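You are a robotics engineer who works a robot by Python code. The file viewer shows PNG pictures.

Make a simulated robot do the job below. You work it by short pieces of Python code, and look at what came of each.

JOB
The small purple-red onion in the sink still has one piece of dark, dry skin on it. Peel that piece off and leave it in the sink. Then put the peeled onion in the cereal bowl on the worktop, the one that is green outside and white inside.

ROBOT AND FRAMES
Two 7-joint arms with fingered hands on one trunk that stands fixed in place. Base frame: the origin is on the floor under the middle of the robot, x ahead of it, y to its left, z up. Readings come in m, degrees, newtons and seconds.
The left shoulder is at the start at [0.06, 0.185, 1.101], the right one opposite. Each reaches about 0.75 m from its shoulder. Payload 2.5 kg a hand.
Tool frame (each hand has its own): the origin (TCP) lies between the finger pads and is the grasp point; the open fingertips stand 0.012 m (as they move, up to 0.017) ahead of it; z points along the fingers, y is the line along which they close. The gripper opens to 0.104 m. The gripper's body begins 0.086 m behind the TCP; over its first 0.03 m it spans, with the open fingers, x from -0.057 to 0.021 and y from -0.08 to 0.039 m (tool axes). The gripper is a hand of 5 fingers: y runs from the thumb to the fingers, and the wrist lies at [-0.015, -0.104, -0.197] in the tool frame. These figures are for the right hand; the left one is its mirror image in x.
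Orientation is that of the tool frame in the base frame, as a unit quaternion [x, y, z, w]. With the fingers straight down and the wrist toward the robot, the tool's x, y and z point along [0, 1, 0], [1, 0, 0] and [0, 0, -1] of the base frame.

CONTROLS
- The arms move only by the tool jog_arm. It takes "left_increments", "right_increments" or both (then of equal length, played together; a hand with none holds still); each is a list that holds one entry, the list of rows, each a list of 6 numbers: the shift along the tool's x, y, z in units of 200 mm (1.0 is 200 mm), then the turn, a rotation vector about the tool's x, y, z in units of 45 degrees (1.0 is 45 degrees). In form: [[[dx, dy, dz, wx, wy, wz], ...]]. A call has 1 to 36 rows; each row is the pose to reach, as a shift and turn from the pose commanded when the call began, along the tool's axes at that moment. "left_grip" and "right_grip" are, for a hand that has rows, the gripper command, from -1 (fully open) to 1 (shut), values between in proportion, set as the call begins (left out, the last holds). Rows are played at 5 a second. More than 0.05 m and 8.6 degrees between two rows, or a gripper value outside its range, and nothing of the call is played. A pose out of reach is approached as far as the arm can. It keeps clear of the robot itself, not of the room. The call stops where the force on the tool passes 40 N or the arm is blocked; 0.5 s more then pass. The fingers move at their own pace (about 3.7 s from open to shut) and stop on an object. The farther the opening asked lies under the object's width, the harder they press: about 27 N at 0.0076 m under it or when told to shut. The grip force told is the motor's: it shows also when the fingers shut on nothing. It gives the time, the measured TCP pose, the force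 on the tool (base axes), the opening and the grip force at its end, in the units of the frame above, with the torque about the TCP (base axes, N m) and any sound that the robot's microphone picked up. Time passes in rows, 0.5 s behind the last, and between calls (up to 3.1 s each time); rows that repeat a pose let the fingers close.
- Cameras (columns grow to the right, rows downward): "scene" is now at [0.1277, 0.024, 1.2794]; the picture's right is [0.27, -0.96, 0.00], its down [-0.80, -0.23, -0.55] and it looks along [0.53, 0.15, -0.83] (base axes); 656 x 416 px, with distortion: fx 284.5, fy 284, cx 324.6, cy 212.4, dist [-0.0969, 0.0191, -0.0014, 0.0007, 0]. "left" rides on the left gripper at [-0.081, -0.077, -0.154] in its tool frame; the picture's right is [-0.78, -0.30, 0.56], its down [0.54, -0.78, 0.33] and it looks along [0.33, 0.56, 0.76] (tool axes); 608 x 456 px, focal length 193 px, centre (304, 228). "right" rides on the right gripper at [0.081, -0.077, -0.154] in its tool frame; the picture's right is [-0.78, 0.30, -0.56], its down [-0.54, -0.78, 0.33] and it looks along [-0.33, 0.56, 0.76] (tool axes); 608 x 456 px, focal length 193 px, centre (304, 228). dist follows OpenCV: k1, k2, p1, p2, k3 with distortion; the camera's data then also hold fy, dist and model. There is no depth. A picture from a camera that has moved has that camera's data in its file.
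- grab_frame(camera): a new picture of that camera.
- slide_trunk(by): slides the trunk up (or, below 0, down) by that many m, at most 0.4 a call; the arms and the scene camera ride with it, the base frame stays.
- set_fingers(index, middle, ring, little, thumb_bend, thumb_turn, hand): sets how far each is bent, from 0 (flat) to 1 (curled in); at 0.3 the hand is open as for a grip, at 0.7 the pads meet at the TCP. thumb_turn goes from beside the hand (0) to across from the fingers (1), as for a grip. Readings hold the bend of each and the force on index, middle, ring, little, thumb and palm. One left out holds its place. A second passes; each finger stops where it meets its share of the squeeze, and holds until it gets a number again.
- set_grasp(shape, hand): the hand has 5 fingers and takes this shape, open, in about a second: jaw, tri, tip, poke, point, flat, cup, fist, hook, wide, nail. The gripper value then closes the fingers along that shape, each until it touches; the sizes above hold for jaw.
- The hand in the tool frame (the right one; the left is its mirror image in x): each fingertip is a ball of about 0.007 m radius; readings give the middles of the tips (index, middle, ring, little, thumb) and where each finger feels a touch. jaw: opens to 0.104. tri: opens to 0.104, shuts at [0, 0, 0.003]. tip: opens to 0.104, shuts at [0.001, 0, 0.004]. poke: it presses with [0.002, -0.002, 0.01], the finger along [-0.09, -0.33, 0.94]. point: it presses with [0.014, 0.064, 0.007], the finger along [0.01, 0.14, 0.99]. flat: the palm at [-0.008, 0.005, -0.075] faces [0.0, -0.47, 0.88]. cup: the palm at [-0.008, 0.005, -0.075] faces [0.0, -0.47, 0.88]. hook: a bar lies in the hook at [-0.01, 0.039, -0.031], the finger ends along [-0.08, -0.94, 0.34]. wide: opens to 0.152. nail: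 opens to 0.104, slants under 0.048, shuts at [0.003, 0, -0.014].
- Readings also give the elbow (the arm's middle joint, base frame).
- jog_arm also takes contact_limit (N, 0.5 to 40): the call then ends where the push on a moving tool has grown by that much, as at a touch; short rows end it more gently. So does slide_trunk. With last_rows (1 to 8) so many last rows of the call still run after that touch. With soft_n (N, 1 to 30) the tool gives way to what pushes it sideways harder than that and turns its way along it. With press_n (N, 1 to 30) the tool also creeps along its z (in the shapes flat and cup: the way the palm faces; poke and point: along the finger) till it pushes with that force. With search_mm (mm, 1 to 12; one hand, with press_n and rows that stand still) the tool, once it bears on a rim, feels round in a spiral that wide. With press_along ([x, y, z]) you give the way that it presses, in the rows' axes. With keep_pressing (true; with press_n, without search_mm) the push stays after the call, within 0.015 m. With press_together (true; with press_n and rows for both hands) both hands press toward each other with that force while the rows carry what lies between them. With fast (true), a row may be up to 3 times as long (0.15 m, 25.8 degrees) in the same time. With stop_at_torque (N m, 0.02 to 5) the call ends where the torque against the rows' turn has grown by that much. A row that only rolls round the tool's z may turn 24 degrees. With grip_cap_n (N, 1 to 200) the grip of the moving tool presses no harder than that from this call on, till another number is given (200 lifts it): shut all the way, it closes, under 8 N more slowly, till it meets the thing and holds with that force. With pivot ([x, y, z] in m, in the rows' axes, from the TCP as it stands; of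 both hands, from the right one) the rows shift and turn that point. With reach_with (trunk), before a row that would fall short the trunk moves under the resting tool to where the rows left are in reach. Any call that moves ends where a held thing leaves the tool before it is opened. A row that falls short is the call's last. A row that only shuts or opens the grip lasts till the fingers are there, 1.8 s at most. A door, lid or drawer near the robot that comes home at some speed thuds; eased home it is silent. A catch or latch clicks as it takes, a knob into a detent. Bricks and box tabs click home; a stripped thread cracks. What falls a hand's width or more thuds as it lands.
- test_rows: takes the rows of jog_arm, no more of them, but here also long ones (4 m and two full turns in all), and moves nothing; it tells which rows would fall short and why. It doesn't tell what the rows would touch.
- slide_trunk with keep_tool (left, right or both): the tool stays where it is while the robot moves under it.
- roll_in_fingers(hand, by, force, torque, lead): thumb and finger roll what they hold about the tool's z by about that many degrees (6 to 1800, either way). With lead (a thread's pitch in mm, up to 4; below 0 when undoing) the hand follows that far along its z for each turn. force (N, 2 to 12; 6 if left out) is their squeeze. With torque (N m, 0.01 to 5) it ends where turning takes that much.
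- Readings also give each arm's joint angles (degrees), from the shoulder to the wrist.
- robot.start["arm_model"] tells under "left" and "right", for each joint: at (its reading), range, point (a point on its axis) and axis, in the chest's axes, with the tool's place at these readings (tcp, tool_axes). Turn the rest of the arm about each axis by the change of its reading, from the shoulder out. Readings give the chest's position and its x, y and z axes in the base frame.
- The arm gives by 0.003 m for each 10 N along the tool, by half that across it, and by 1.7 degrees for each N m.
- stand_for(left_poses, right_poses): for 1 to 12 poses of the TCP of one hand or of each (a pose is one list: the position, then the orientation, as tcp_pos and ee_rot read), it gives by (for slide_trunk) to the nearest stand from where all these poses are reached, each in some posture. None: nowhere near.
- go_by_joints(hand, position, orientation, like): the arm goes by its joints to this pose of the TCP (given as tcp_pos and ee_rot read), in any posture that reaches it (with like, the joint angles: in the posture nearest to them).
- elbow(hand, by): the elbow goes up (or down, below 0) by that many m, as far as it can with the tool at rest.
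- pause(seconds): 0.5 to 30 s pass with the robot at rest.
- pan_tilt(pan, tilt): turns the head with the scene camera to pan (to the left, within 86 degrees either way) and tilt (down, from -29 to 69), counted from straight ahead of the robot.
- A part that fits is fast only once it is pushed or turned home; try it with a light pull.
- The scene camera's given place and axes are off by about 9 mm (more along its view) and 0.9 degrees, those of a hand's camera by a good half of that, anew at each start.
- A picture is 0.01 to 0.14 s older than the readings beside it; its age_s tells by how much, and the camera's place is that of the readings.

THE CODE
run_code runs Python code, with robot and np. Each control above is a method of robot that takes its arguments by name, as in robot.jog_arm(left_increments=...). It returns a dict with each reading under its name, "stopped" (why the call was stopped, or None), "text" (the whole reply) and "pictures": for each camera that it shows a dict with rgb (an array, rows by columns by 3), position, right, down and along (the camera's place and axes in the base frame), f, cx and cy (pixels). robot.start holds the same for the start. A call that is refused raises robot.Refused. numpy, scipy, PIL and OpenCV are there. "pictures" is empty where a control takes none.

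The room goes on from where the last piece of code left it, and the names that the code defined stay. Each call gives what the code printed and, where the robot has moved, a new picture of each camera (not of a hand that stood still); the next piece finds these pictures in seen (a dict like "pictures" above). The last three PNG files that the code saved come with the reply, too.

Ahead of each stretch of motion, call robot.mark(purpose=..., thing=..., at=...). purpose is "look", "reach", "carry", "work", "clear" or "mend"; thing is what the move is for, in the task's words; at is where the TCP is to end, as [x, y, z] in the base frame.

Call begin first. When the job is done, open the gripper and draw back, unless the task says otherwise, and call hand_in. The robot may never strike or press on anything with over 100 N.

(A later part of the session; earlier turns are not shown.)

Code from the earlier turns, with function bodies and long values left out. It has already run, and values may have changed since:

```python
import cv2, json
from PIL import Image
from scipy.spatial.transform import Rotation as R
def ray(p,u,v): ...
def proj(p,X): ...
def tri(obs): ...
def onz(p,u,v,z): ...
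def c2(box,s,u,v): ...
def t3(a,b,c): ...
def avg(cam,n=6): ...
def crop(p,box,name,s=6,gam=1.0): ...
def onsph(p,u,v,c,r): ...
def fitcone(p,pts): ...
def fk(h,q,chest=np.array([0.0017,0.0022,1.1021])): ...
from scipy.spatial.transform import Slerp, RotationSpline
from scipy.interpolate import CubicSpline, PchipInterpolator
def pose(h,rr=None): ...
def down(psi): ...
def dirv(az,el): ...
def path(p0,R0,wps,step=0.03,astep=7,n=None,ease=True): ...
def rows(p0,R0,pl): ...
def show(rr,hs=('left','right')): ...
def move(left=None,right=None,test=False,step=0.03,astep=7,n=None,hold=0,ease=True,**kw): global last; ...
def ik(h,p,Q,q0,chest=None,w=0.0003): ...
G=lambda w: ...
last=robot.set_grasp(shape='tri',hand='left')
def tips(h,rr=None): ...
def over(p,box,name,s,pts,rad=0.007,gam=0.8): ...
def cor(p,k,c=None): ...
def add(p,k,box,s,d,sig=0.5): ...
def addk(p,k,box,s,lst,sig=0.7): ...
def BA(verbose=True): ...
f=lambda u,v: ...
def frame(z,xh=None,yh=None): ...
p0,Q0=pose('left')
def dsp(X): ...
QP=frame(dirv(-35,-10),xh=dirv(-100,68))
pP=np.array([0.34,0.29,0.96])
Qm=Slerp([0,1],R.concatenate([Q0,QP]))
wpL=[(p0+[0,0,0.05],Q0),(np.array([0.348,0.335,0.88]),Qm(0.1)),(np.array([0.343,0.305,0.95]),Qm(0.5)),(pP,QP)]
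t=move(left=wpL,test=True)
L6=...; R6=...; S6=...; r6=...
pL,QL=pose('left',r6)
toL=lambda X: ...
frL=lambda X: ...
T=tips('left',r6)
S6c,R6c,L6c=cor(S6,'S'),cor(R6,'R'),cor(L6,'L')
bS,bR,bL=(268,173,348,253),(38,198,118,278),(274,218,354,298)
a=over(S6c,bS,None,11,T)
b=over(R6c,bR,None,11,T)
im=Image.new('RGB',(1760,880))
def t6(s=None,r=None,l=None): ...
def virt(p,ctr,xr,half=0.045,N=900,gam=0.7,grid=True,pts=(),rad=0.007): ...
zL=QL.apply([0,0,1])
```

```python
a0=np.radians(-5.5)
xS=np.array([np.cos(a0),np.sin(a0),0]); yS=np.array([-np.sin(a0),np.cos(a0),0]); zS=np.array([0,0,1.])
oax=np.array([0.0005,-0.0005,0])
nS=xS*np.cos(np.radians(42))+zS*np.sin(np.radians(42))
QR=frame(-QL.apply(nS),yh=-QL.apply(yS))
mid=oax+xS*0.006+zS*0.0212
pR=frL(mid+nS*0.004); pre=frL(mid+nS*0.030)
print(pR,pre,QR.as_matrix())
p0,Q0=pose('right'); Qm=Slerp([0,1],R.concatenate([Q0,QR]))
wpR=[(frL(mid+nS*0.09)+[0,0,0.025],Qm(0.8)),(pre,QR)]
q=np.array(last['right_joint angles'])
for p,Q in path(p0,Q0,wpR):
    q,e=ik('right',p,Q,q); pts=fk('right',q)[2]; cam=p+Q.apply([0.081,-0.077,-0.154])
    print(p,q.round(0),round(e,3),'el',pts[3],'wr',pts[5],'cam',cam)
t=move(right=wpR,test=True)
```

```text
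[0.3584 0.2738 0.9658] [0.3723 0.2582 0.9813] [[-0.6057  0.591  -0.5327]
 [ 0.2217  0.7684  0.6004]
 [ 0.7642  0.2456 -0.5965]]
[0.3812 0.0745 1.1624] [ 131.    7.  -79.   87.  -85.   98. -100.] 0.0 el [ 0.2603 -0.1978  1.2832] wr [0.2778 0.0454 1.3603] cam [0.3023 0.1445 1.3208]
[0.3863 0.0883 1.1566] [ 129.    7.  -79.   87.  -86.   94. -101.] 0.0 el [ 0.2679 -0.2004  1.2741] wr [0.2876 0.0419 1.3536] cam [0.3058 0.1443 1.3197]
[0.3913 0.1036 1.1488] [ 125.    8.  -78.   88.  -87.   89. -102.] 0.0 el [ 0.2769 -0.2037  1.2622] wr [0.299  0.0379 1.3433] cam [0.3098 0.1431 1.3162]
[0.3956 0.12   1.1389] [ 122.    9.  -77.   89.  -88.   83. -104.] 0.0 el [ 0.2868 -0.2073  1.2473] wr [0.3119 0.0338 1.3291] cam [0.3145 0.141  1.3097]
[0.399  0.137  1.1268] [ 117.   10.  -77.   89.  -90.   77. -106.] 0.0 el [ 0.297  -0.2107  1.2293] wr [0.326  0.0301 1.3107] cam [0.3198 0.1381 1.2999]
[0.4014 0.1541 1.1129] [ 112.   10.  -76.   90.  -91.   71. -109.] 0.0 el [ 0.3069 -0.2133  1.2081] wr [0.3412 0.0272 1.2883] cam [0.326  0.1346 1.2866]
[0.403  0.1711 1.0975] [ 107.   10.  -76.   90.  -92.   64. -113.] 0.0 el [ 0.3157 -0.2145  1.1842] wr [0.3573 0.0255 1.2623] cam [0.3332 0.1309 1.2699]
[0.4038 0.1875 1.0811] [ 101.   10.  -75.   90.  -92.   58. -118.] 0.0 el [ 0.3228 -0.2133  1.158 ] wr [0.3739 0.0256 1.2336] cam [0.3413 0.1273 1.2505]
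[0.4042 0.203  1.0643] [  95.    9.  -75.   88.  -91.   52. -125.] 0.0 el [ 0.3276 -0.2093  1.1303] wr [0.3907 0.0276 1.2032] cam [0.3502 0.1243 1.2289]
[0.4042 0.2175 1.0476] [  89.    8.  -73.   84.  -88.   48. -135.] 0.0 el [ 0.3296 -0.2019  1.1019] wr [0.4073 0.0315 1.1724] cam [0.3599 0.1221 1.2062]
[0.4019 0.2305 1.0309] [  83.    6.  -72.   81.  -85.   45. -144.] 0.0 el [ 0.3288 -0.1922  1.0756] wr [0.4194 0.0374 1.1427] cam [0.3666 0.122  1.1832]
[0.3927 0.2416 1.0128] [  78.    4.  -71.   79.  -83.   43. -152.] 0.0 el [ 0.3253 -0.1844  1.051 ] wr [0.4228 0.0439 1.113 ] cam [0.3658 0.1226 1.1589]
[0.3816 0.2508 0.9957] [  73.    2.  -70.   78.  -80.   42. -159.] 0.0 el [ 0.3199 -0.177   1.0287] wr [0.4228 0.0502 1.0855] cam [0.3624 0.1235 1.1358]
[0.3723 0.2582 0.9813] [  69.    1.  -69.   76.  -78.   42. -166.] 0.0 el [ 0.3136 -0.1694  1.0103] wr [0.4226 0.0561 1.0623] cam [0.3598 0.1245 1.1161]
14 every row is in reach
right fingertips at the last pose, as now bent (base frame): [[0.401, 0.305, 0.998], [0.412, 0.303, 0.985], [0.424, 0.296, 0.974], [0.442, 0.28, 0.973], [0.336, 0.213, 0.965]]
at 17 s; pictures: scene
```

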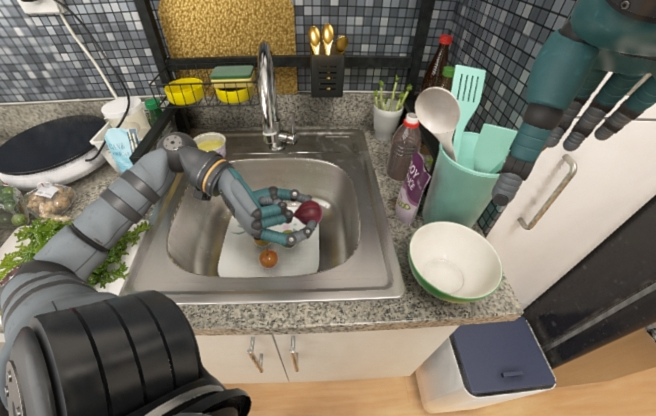

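```python
robot.mark(purpose="reach",thing="dry skin on the onion",at=[float(x) for x in pR])
last=robot.set_grasp(shape='tip',hand='right'); show(last,['right'])
move(right=wpR,right_grip=G(0.038))
def snap(name='a.png',half=0.045,ctrL=(0.003,0,0.012),cams='SRL',gam=0.7):
    global pL,QL
    pL,QL=pose('left'); out={}; ims=[]
    T=np.vstack([tips('left')[[0,1,4]],tips('right')[[0,4]]])
    for k in cams:
        out[k]=avg(dict(S='scene',R='right',L='left')[k],4)
        ims.append(virt(cor(out[k],k),frL(ctrL),QL.apply([0,0,1]),half,660,gam,pts=T))
    Image.fromarray(np.hstack(ims)).save(name)
    print('right tips in L',(toL(tips('right')[[0,4]])*1000).round(1)); out['r']=last
    return out
s7=snap(); show(last,['left'])
```

```text
t 18.0 stopped None {}
right {'tcp_pos': [0.3761, 0.0629, 1.1665], 'ee_rot': [0.707, 0.707, -0.001, 0.0], 'contact_force': [-0.3, 0.2, -0.4], 'torque': [0.0, 0.01, 0.03], 'grip_width': 0.0974, 'grasp_force': 0.0, 'shape': 'tip', 'bend': [0.31, 0.9, 0.93, 0.92, 0.33, 0.97], 'finger forces': [0.0, 0.0, 0.0, 0.0, 0.0, 0.1], 'fingertips': [[0.0001, 0.0584, 0.0018], [-0.0092, -0.004, -0.0413], [-0.0257, -0.0073, -0.052], [-0.0364, -0.009, -0.0551], [-0.0001, -0.0594, 0.0019]], 'joint angles': [133.3, 7.0, -80.0, 87.3, -84.2, 101.0, -98.6], 'elbow': [0.2546, -0.198, 1.2874]}
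t 22.1 stopped None {}
right {'tcp_pos': [0.3728, 0.2575, 0.9812], 'ee_rot': [0.238, 0.862, 0.244, -0.376], 'contact_force': [0.8, 0.0, 0.4], 'torque': [0.02, 0.0, 0.01], 'grip_width': 0.0379, 'grasp_force': 0.1, 'shape': 'tip', 'bend': [0.55, 0.93, 0.95, 0.96, 0.56, 1.0], 'finger forces': [0.0, 0.1, 0.0, 0.1, 0.0, 0.0], 'fingertips': [[0.0002, 0.0261, 0.0042], [-0.0091, -0.0039, -0.0472], [-0.0255, -0.0072, -0.0546], [-0.0366, -0.0092, -0.0618], [0.0005, -0.0276, 0.0028]], 'joint angles': [70.3, 2.1, -71.0, 77.5, -76.0, 39.8, -165.4], 'elbow': [0.3171, -0.1776, 1.0163]}
right tips in L [[ 22.9 -28.6  39.3]
 [ 29.4  24.7  39.7]]
t 22.1 stopped None {}
left {'tcp_pos': [0.3389, 0.2896, 0.961], 'ee_rot': [0.679, -0.352, 0.639, 0.084], 'contact_force': [0.3, -0.3, -0.5], 'torque': [0.03, -0.02, 0.01], 'grip_width': 0.0311, 'grasp_force': 13.5, 'shape': 'tri', 'bend': [0.58, 0.59, 1.0, 1.0, 0.56, 1.0], 'finger forces': [6.6, 5.2, 0.0, 0.0, 12.3, 0.0], 'fingertips': [[-0.0094, 0.0214, 0.0032], [0.0089, 0.0218, 0.0043], [0.0249, -0.0046, -0.0661], [0.0369, -0.0048, -0.0703], [-0.0003, -0.0247, 0.0033]], 'touch': [[-0.0082, 0.0178, 0.0044], [0.0065, 0.0181, 0.0047], None, None, [0.0, -0.0201, 0.0041]], 'joint angles': [144.3, 122.5, -131.3, 108.0, 135.2, -85.1, -172.5], 'elbow': [-0.0067, 0.4221, 0.9832]}
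at 22 s; pictures: scene, right, a.png
```

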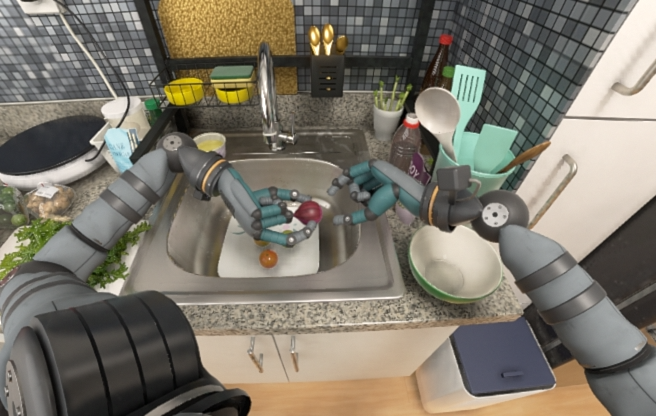

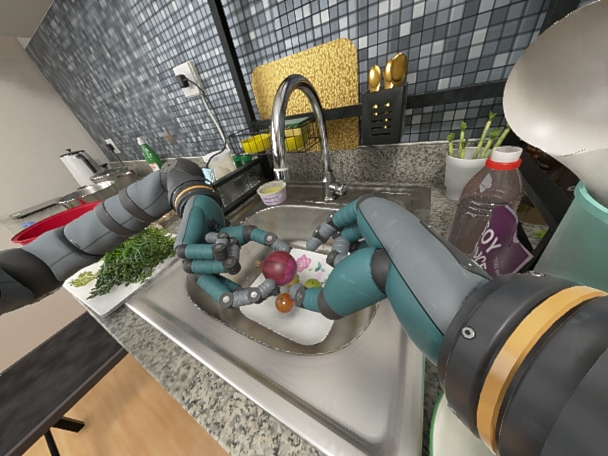

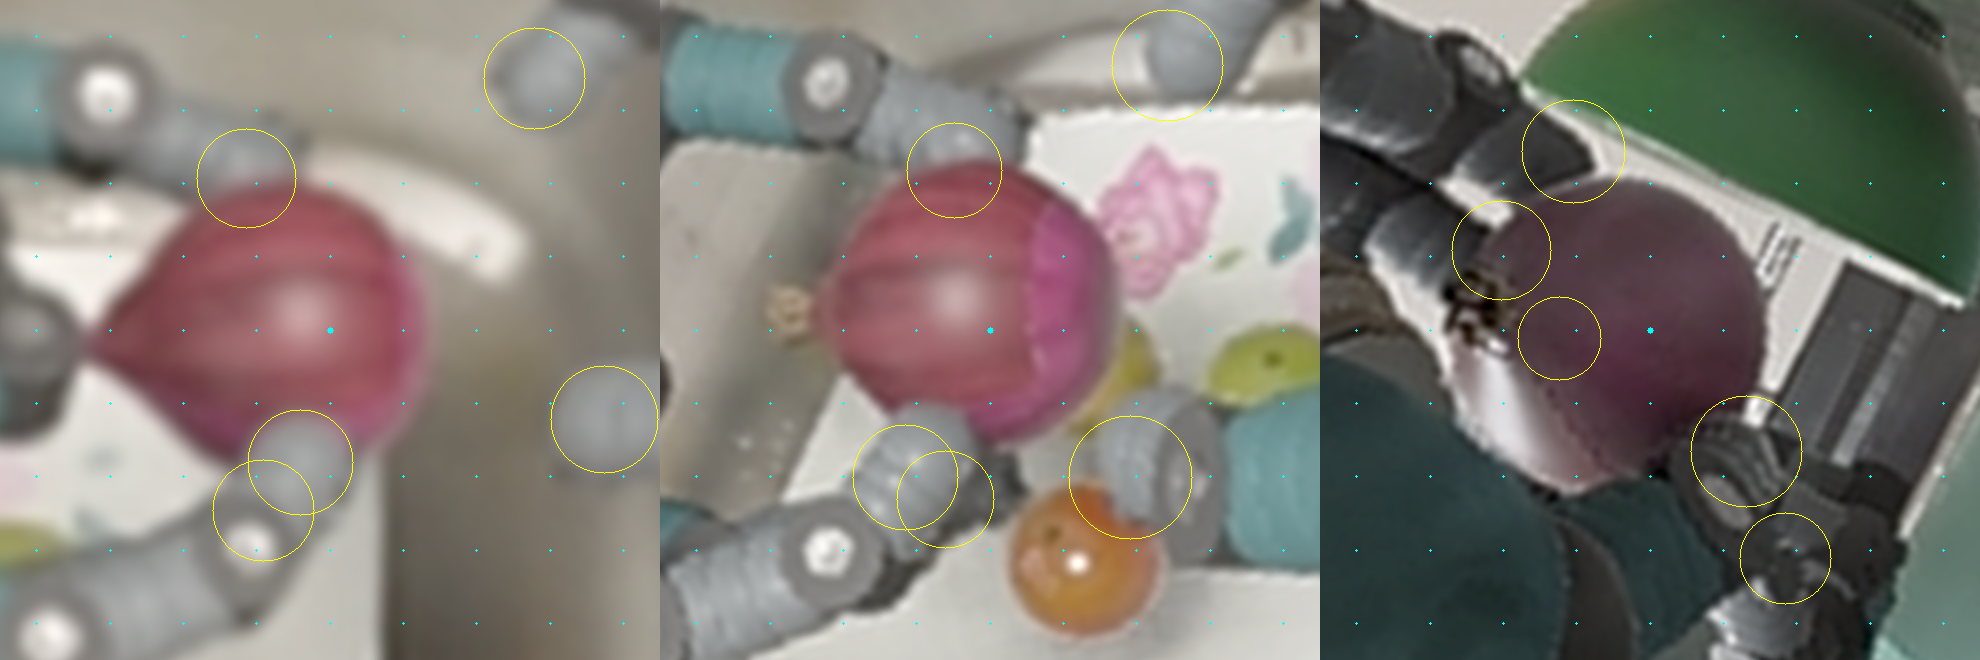

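```python
QR=frame(-QL.apply(nS),yh=-QL.apply(yS))
mid=oax+xS*0.0055+zS*0.0205
pR=frL(mid)-QR.apply([0.0003,-0.0007,0.0036])
move(right=[(pR,QR)],step=0.01,contact_limit=3)
s8=snap(); show(last,['left'])
```

```text
t 23.6 stopped None {}
right {'tcp_pos': [0.3576, 0.2747, 0.9639], 'ee_rot': [0.232, 0.862, 0.247, -0.378], 'contact_force': [-1.1, 0.2, -0.4], 'torque': [0.0, -0.01, -0.01], 'grip_width': 0.0379, 'grasp_force': 0.1, 'shape': 'tip', 'bend': [0.55, 0.93, 0.95, 0.96, 0.56, 1.0], 'finger forces': [0.0, 0.0, 0.0, 0.0, 0.0, 0.1], 'fingertips': [[0.0002, 0.0261, 0.0042], [-0.0091, -0.0039, -0.0472], [-0.0255, -0.0072, -0.0546], [-0.0366, -0.0092, -0.0618], [0.0005, -0.0276, 0.0028]], 'joint angles': [68.2, -0.4, -72.9, 77.0, -77.9, 37.0, -165.5], 'elbow': [0.3127, -0.167, 1.0055]}
right tips in L [[  1.7 -26.6  20. ]
 [  7.8  26.7  20.9]]
t 23.6 stopped None {}
left {'tcp_pos': [0.3389, 0.2896, 0.961], 'ee_rot': [0.679, -0.352, 0.639, 0.084], 'contact_force': [0.0, 0.3, -0.4], 'torque': [-0.01, 0.01, 0.0], 'grip_width': 0.0312, 'grasp_force': 14.0, 'shape': 'tri', 'bend': [0.58, 0.59, 1.0, 1.0, 0.57, 1.0], 'finger forces': [7.1, 4.9, 0.0, 0.0, 12.2, 0.0], 'fingertips': [[-0.0091, 0.0223, 0.0045], [0.008, 0.0222, 0.0035], [0.0249, -0.0046, -0.0661], [0.0369, -0.0048, -0.0703], [-0.0012, -0.0249, 0.0026]], 'touch': [[-0.0083, 0.0187, 0.0049], [0.0073, 0.0184, 0.0049], None, None, [-0.0012, -0.0188, 0.0042]], 'joint angles': [144.3, 122.5, -131.3, 108.1, 135.2, -85.1, -172.5], 'elbow': [-0.0067, 0.4221, 0.9832]}
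at 24 s; pictures: scene, right, a.png
```

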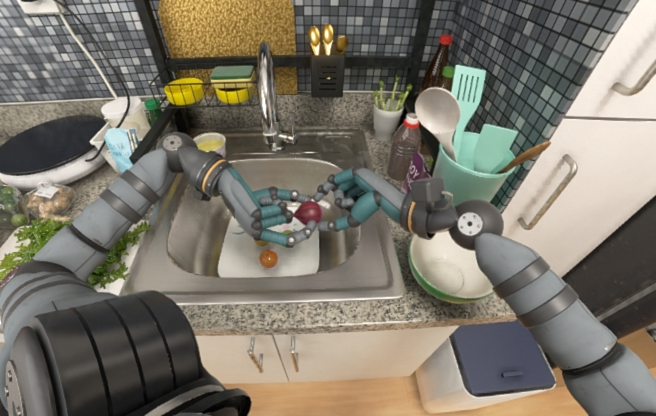

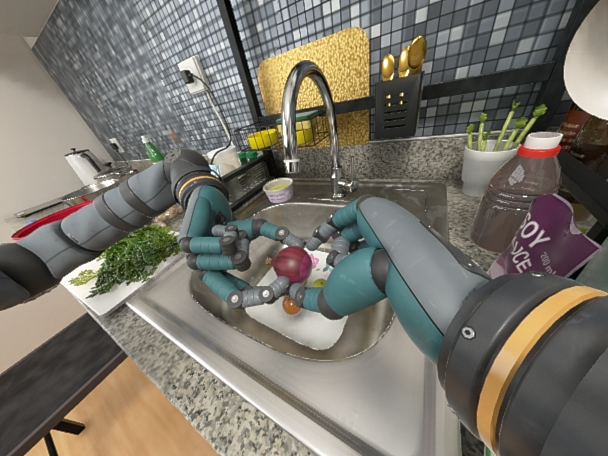

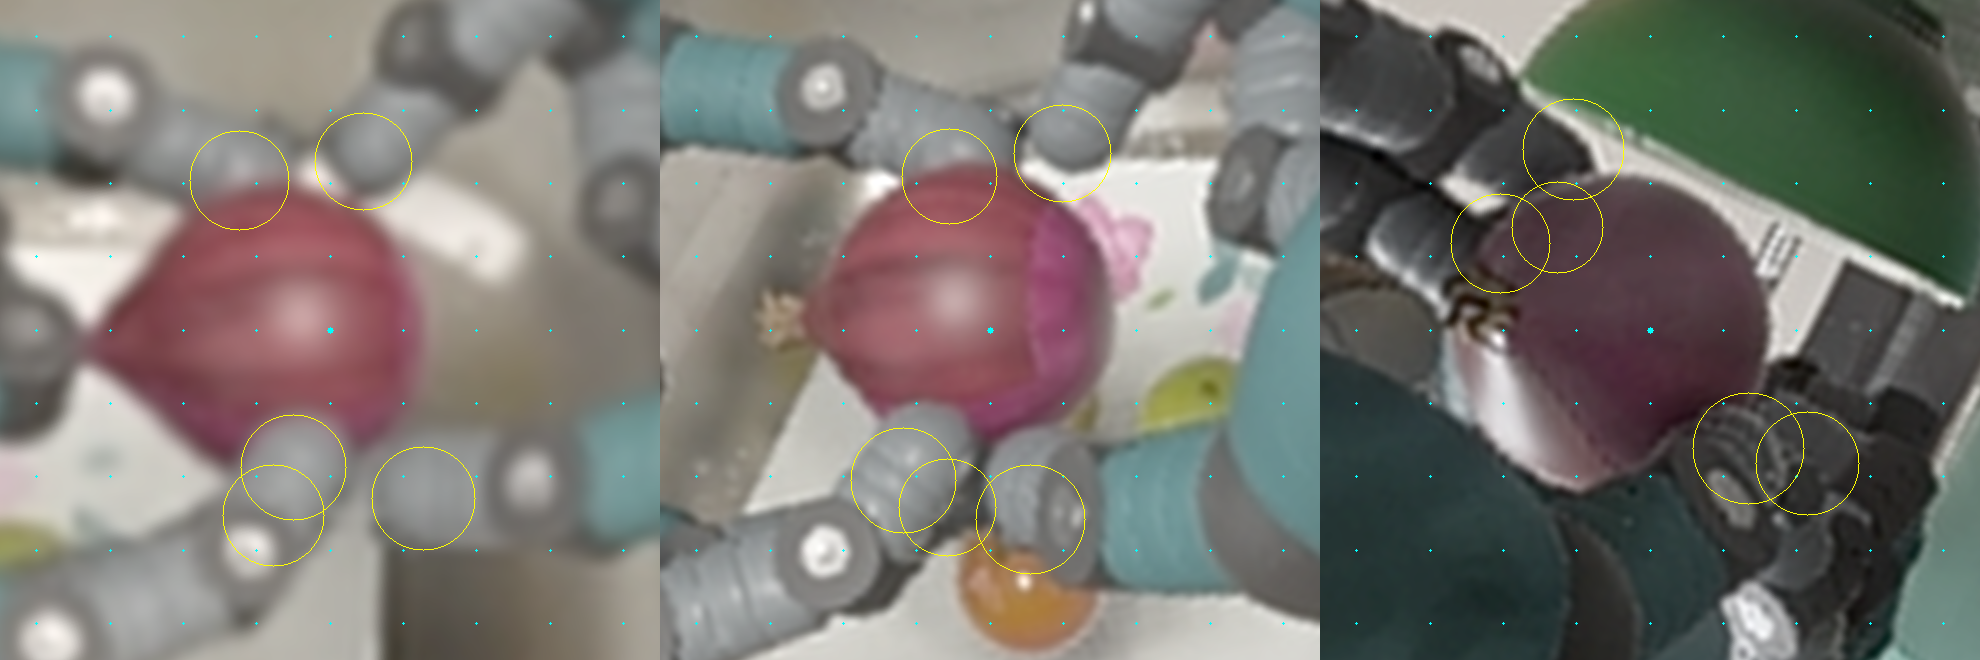

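```python
p,Q=pose('right'); tgt=p+QL.apply([0.0008,-0.0003,-0.001])
robot.mark(purpose="work",thing="dry skin on the onion",at=[float(x) for x in tgt+QL.apply(xS)*0.03])
move(right=[(tgt,Q)],n=1,hold=7,right_grip=1,grip_cap_n=5)
s9=snap(); show(last,['left'])
```

```text
t 25.3 stopped None {'heard': 'pop'}
right {'tcp_pos': [0.3569, 0.2749, 0.9669], 'ee_rot': [0.232, 0.861, 0.248, -0.378], 'contact_force': [-0.5, -1.1, 0.9], 'mean force': [0.16, -0.38, 0.17], 'torque': [0.01, 0.01, -0.02], 'grip_width': 0.0234, 'grasp_force': 3.2, 'shape': 'tip', 'bend': [0.6, 0.97, 0.98, 1.0, 0.62, 1.0], 'finger forces': [2.0, 0.1, 0.0, 0.0, 2.1, 0.0], 'fingertips': [[-0.0001, 0.0183, 0.0042], [-0.0089, -0.0036, -0.0527], [-0.0244, -0.0063, -0.0602], [-0.036, -0.0069, -0.0663], [0.0002, -0.0185, 0.0028]], 'touch': [[-0.0005, 0.0145, 0.0072], None, None, None, [0.0008, -0.0126, 0.0058]], 'joint angles': [68.3, -0.4, -73.0, 77.2, -78.1, 36.8, -165.1], 'elbow': [0.3114, -0.1638, 1.003]}
right tips in L [[  5.1 -19.6  19.2]
 [  9.6  16.9  20. ]]
t 25.3 stopped None {'heard': 'pop'}
left {'tcp_pos': [0.3388, 0.2897, 0.9609], 'ee_rot': [0.679, -0.352, 0.639, 0.084], 'contact_force': [-0.2, 0.5, -0.8], 'mean force': [0.15, 0.42, -0.1], 'torque': [0.01, 0.04, -0.02], 'grip_width': 0.0315, 'grasp_force': 14.5, 'shape': 'tri', 'bend': [0.58, 0.59, 1.0, 1.0, 0.57, 1.0], 'finger forces': [7.6, 5.0, 0.0, 0.1, 12.5, 0.1], 'fingertips': [[-0.0092, 0.0212, 0.0034], [0.008, 0.0222, 0.0035], [0.0249, -0.0046, -0.0661], [0.0369, -0.0048, -0.0703], [-0.0012, -0.0249, 0.0026]], 'touch': [[-0.0075, 0.0182, 0.0058], [0.0068, 0.0176, 0.0051], None, None, [-0.0011, -0.0195, 0.0036]], 'joint angles': [144.3, 122.5, -131.3, 108.1, 135.2, -85.1, -172.5], 'elbow': [-0.0074, 0.4212, 0.9868]}
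at 25 s; pictures: scene, right, a.png
```

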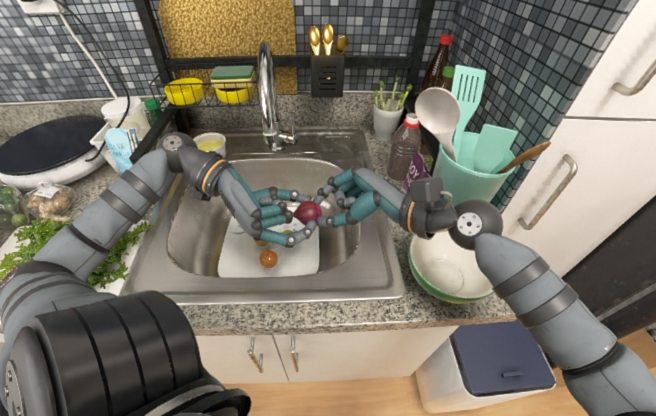

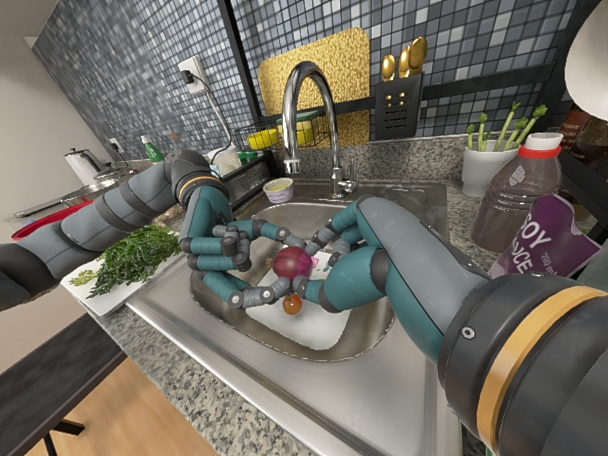

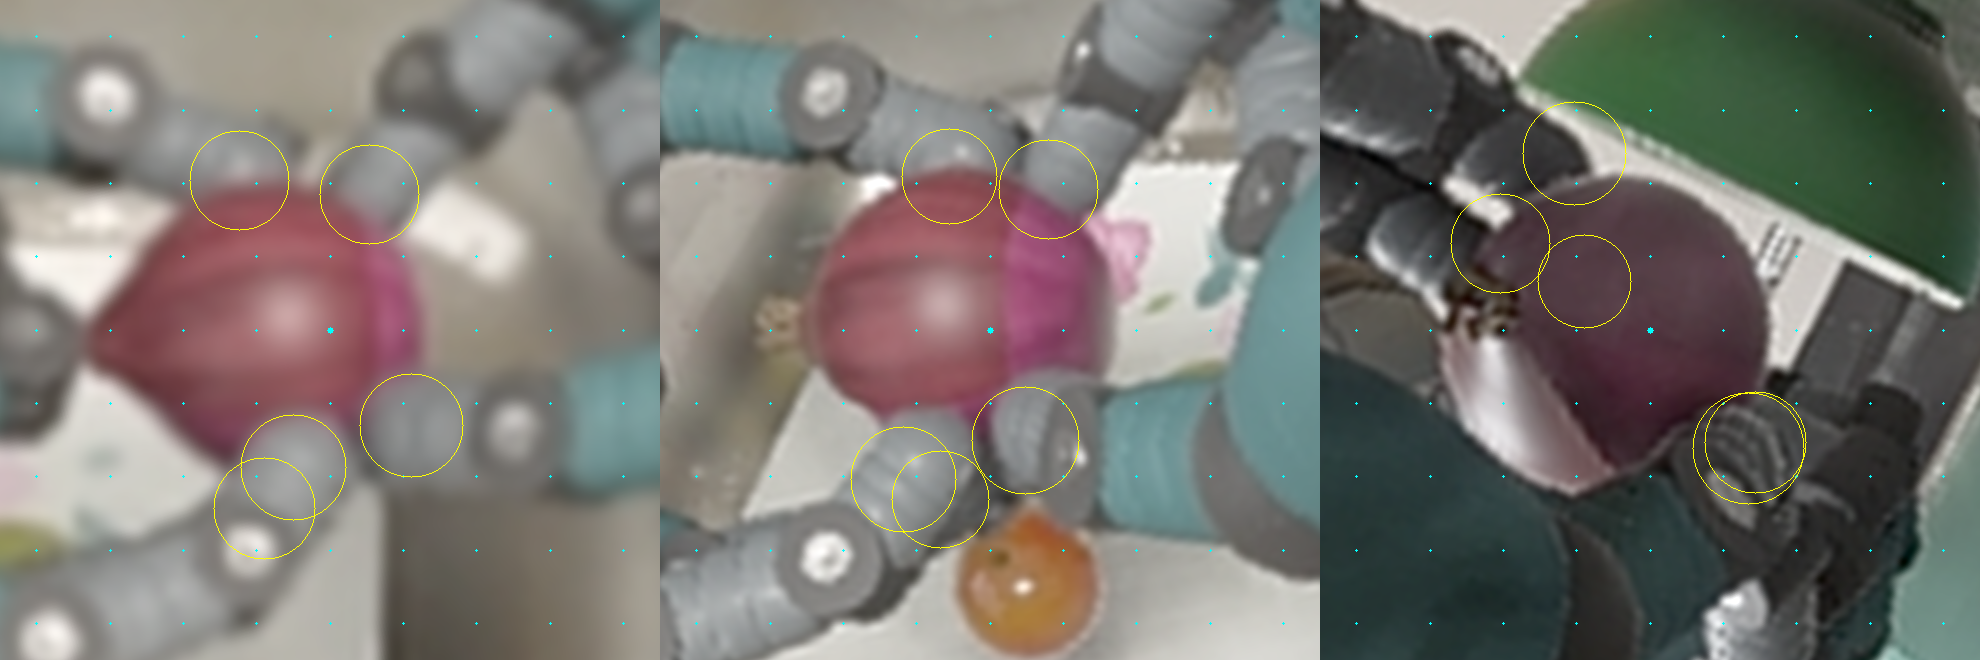

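```python
for k,nm in zip('SRL','abc'):
    Image.fromarray(np.hstack([virt(cor(s[k],k),frL([0.003,0,0.005]),QL.apply([0,0,1]),0.032,900,0.6) for s in (s8,s9)])).save(nm+'.png')
    print(k,toL(cor(s9[k],k)['position']))
p,Q=pose('right')
print([ (toL(p+Q.apply(t))*1000).round(1) for t in last['right_touch'] if t])
```

```text
S [ 0.4106  0.1855 -0.1011]
R [0.189  0.0607 0.0663]
L [-0.0719 -0.0759 -0.1509]
[array([  2.9, -15.6,  17.5]), array([ 7.3, 11.2, 17.5])]
at 25 s; pictures: a.png, b.png, c.png
```

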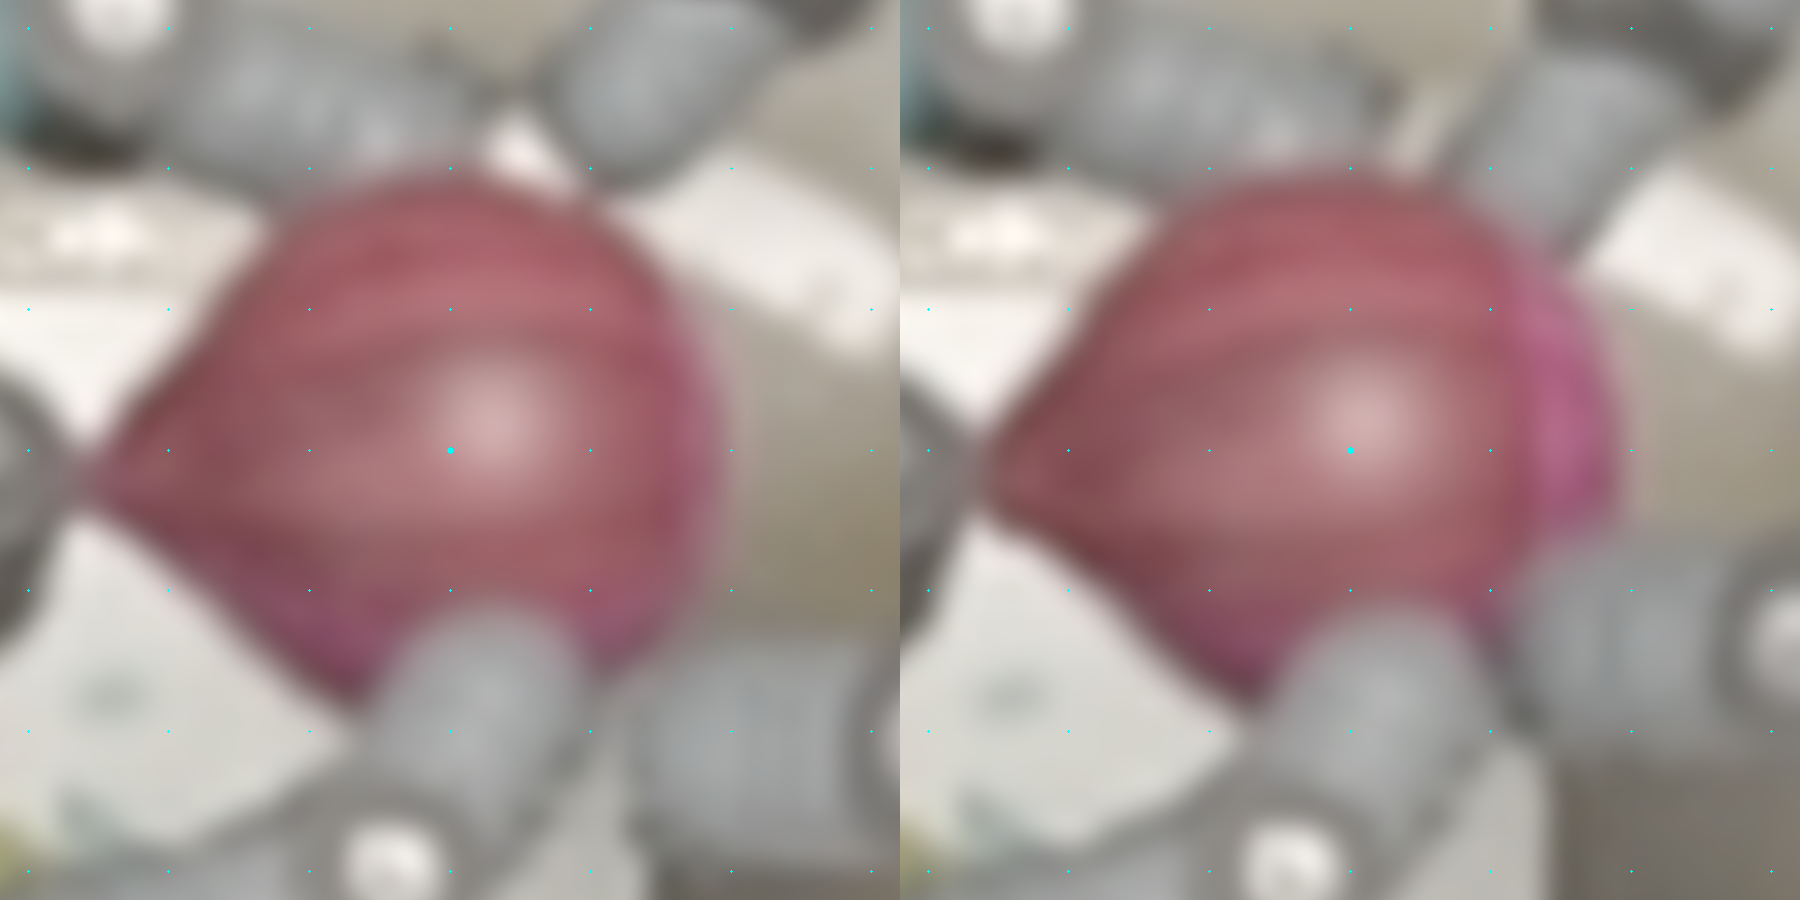

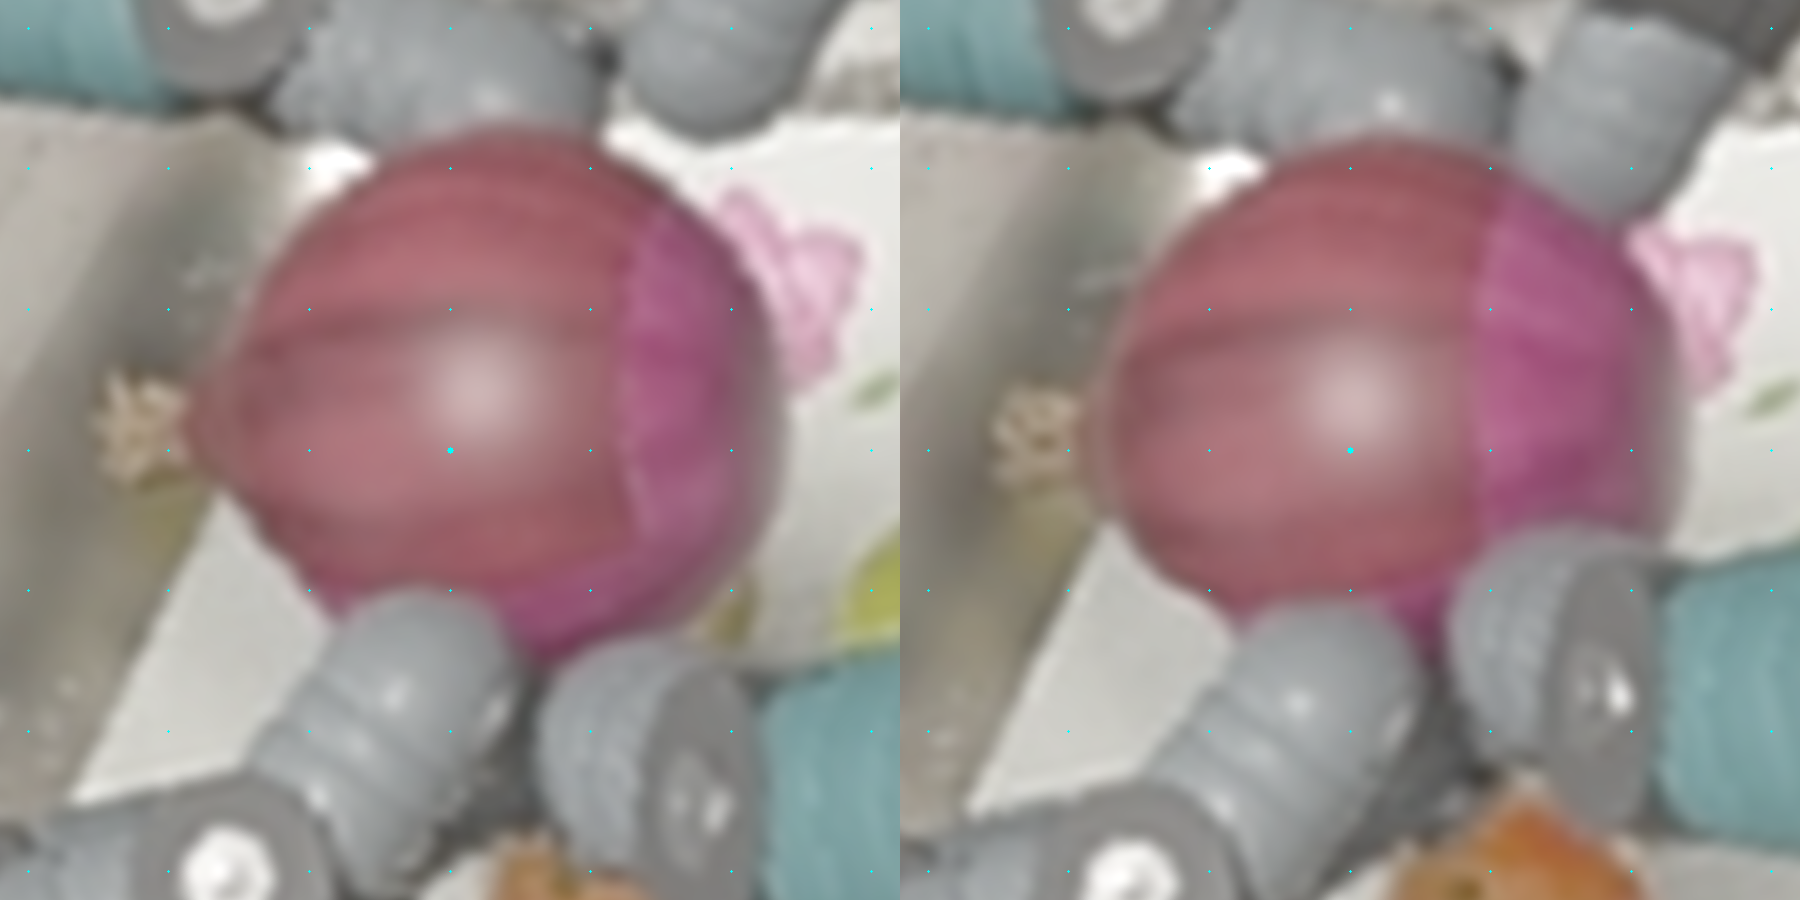

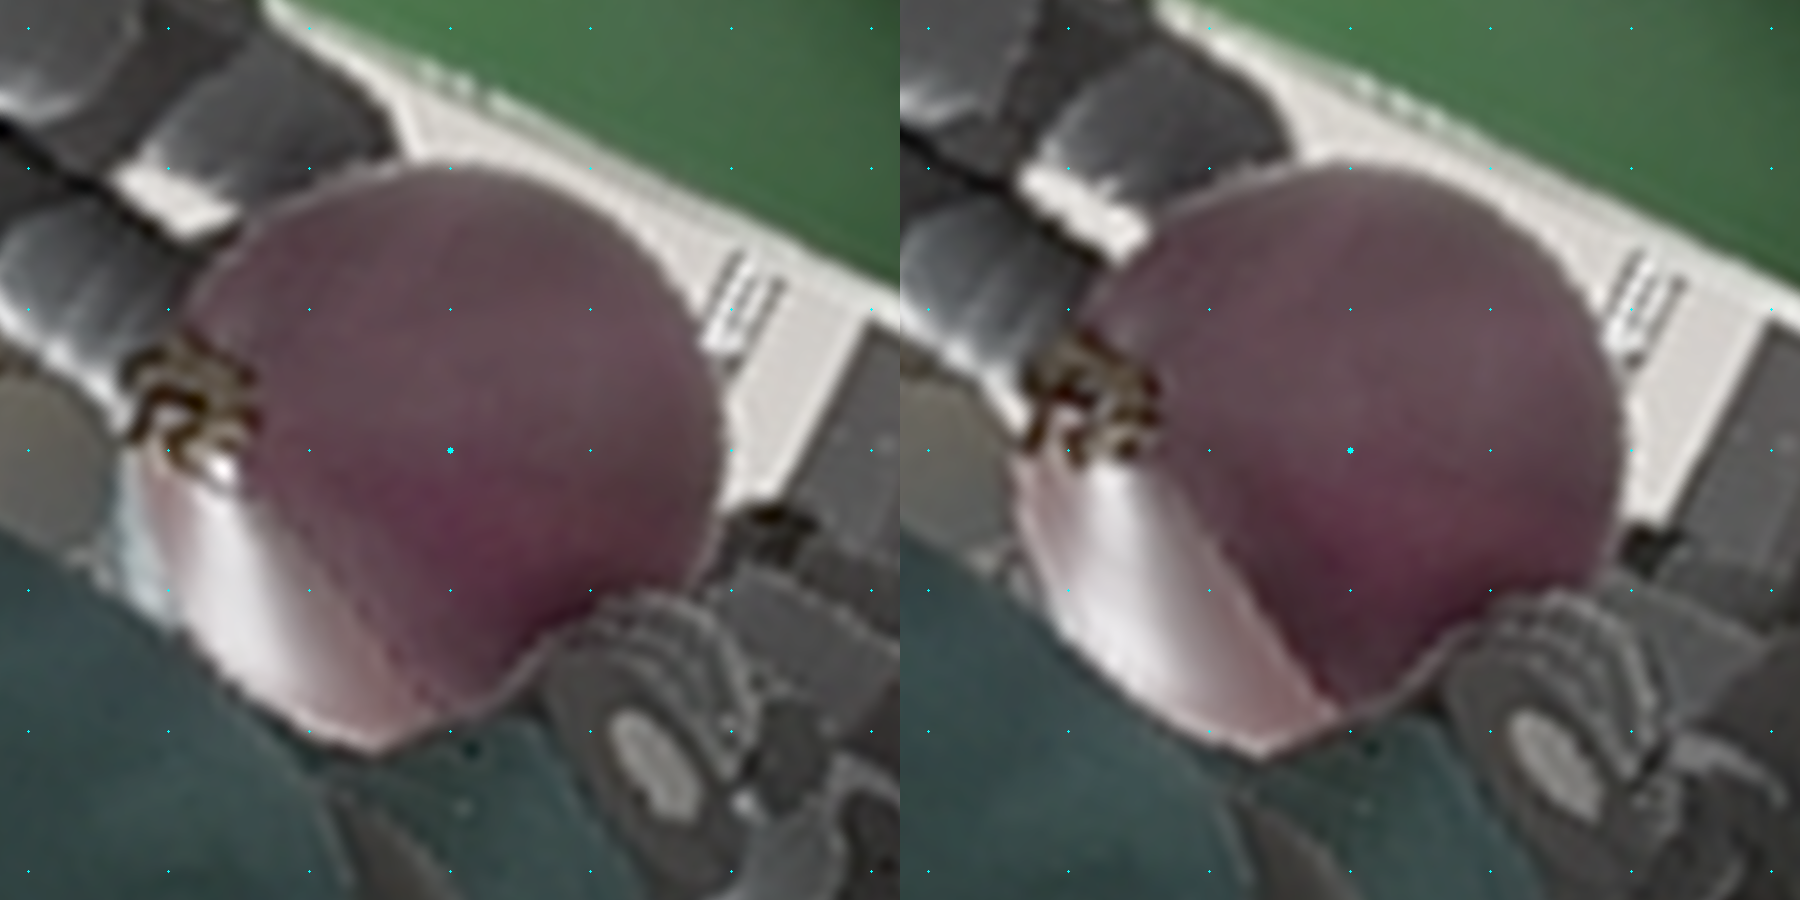

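```python
zp=np.array([-21.5,-16.5,-11.5,-6.5,-1.5,5.5,11.5,15.5,19.5,23.2]); rp=np.array([1.8,6.3,11,15.8,19.0,20.1,19.2,17.2,14,8.5])
prof=PchipInterpolator(zp,rp)
def surf(z0,z1,a0,a1,dr,nz=40,na=40):
    Z,A=np.meshgrid(np.linspace(z0,z1,nz),np.radians(np.linspace(a0,a1,na)),indexing='ij'); rr=prof(Z)+dr
    return np.stack([rr*np.cos(A)+0.3,rr*np.sin(A)-0.7,Z],-1)
bulb=surf(-21.5,23.2,-180,180,0,60,120).reshape(-1,3)
sh0=surf(-19,19.3,-67,56,0.9)
ctr=np.array([0.3,-0.7,5.5])
sh=(R.from_euler('y',4.5,degrees=True).apply((sh0-ctr).reshape(-1,3))+ctr+[0.6,0.3,-1.5]).reshape(sh0.shape)
def outline(s): return np.vstack([s[:,0],s[-1],s[::-1,-1],s[0,::-1]])
print('far edge',sh[::4,0].round(1).tolist(),sh[-1,0]); print('near edge',sh[::4,-1].round(1).tolist(),sh[-1,-1])
caps=[((-0.7,-24.8,3),(-0.7,-33.5,-17),6.5),((-0.7,-33.5,-17),(-0.7,-38,-45),8),((8.5,22,4),(8.5,35.5,-5.5),6.5),((8.5,35.5,-5.5),(8.5,43,-31),7),((29,14.5,-35),(27,0,-55),8),((43,6.4,-45),(40,-5,-60),7)]
def dcap(X):
    o=[]
    for a,b,rr in caps:
        a,b=np.array(a),np.array(b); t=np.clip((X-a)@(b-a)/((b-a)@(b-a)),0,1); o.append(np.linalg.norm(X-a-t*(b-a))-rr-6.5)
    return min(o)
def pinch(m,d):
    out=[]
    for sg in (1,-1):
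        for s in np.arange(34,5,-0.2):
            X=m+sg*d*s; D=np.linalg.norm(sh.reshape(-1,3)-X,axis=1)
            if D.min()<6.5: break
        n=(X-sh.reshape(-1,3)[D.argmin()])/D.min()
        out.append((round(s,1),X.round(1).tolist(),'ang',round(np.degrees(np.arccos(sg*n@d))),'bulb',round(np.linalg.norm(bulb-X,axis=1).min()-6.5,1),'hand',round(min(dcap(X),dcap(X+sg*d*4)),1)))
    return out
for cn,angs in ((sh[-1,-1],(35,42,50)),(sh[-1,0],(-35,-42,-50))):
  for ang in angs:
    d=np.array([0,-np.cos(np.radians(ang)),-np.sin(np.radians(ang))])
    for h in (10,11.5):
        m=cn+np.sign(ang)*d*17; m[0]=h; print(ang,m.round(1)); [print('     ',*o) for o in pinch(m,d)]
Image.fromarray(np.hstack([virt(cor(s9[k],k),frL([0.003,0,0.005]),QL.apply([0,0,1]),0.032,660,0.6,pts=frL(outline(sh)/1000),rad=0.0001) for k in 'SRL'])).save('a.png')
```

```text
far edge [[0.9, -4.9, -20.6], [2.6, -8.2, -16.8], [4.4, -11.7, -13.0], [6.2, -15.2, -9.2], [7.6, -18.0, -5.3], [8.5, -19.2, -1.5], [9.0, -19.7, 2.4], [9.2, -19.5, 6.4], [9.2, -18.6, 10.3], [8.6, -16.6, 14.3]] [  7.8669 -14.305   17.2944]
near edge [[1.7, 3.7, -20.6], [4.0, 6.7, -16.9], [6.4, 9.8, -13.1], [8.9, 13.0, -9.4], [10.9, 15.4, -5.6], [11.9, 16.5, -1.7], [12.5, 17.0, 2.2], [12.7, 16.8, 6.1], [12.5, 16.0, 10.0], [11.5, 14.1, 14.1]] [10.4038 12.1233 17.0947]
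35 [10.  -1.8  7.3]
      26.4 [10.0, -23.4, -7.8] ang 19 bulb 1.4 hand -1.7
      23.4 [10.0, 17.4, 20.8] ang 4 bulb -0.8 hand 4.5
35 [11.5 -1.8  7.3]
      25.8 [11.5, -22.9, -7.5] ang 24 bulb 1.4 hand -0.2
      23.4 [11.5, 17.4, 20.8] ang 10 bulb -0.2 hand 4.7
42 [10.  -0.5  5.7]
      26.4 [10.0, -20.1, -11.9] ang 24 bulb 1.5 hand 0.6
      23.4 [10.0, 16.9, 21.4] ang 4 bulb -0.7 hand 5.2
42 [11.5 -0.5  5.7]
      26.0 [11.5, -19.8, -11.7] ang 18 bulb 1.7 hand 1.9
      23.4 [11.5, 16.9, 21.4] ang 10 bulb -0.1 hand 5.4
50 [10.   1.2  4.1]
      26.4 [10.0, -15.8, -16.2] ang 18 bulb 1.7 hand 4.2
      23.4 [10.0, 16.2, 22.0] ang 4 bulb -0.7 hand 6.0
50 [11.5  1.2  4.1]
      25.6 [11.5, -15.3, -15.5] ang 27 bulb 1.6 hand 5.4
      23.4 [11.5, 16.2, 22.0] ang 10 bulb -0.2 hand 6.1
-35 [10.  -0.4  7.5]
      23.2 [10.0, -19.4, 20.9] ang 20 bulb -0.3 hand 8.5
      26.6 [10.0, 21.4, -7.7] ang 17 bulb 0.9 hand -3.0
-35 [11.5 -0.4  7.5]
      22.6 [11.5, -18.9, 20.5] ang 26 bulb -0.2 hand 9.1
      26.6 [11.5, 21.4, -7.7] ang 7 bulb 1.5 hand -2.6
-42 [10.  -1.7  5.9]
      23.0 [10.0, -18.8, 21.3] ang 20 bulb -0.4 hand 9.0
      27.4 [10.0, 18.7, -12.4] ang 7 bulb 1.8 hand 2.4
-42 [11.5 -1.7  5.9]
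      22.4 [11.5, -18.3, 20.9] ang 27 bulb -0.4 hand 9.6
      27.0 [11.5, 18.4, -12.1] ang 20 bulb 2.0 hand 2.6
-50 [10.  -3.4  4.3]
      23.0 [10.0, -18.2, 21.9] ang 20 bulb -0.5 hand 9.7
      27.2 [10.0, 14.1, -16.6] ang 22 bulb 1.8 hand 8.4
-50 [11.5 -3.4  4.3]
      22.4 [11.5, -17.8, 21.4] ang 20 bulb -0.4 hand 10.2
      26.8 [11.5, 13.8, -16.3] ang 24 bulb 2.1 hand 8.5
at 25 s; pictures: a.png
```

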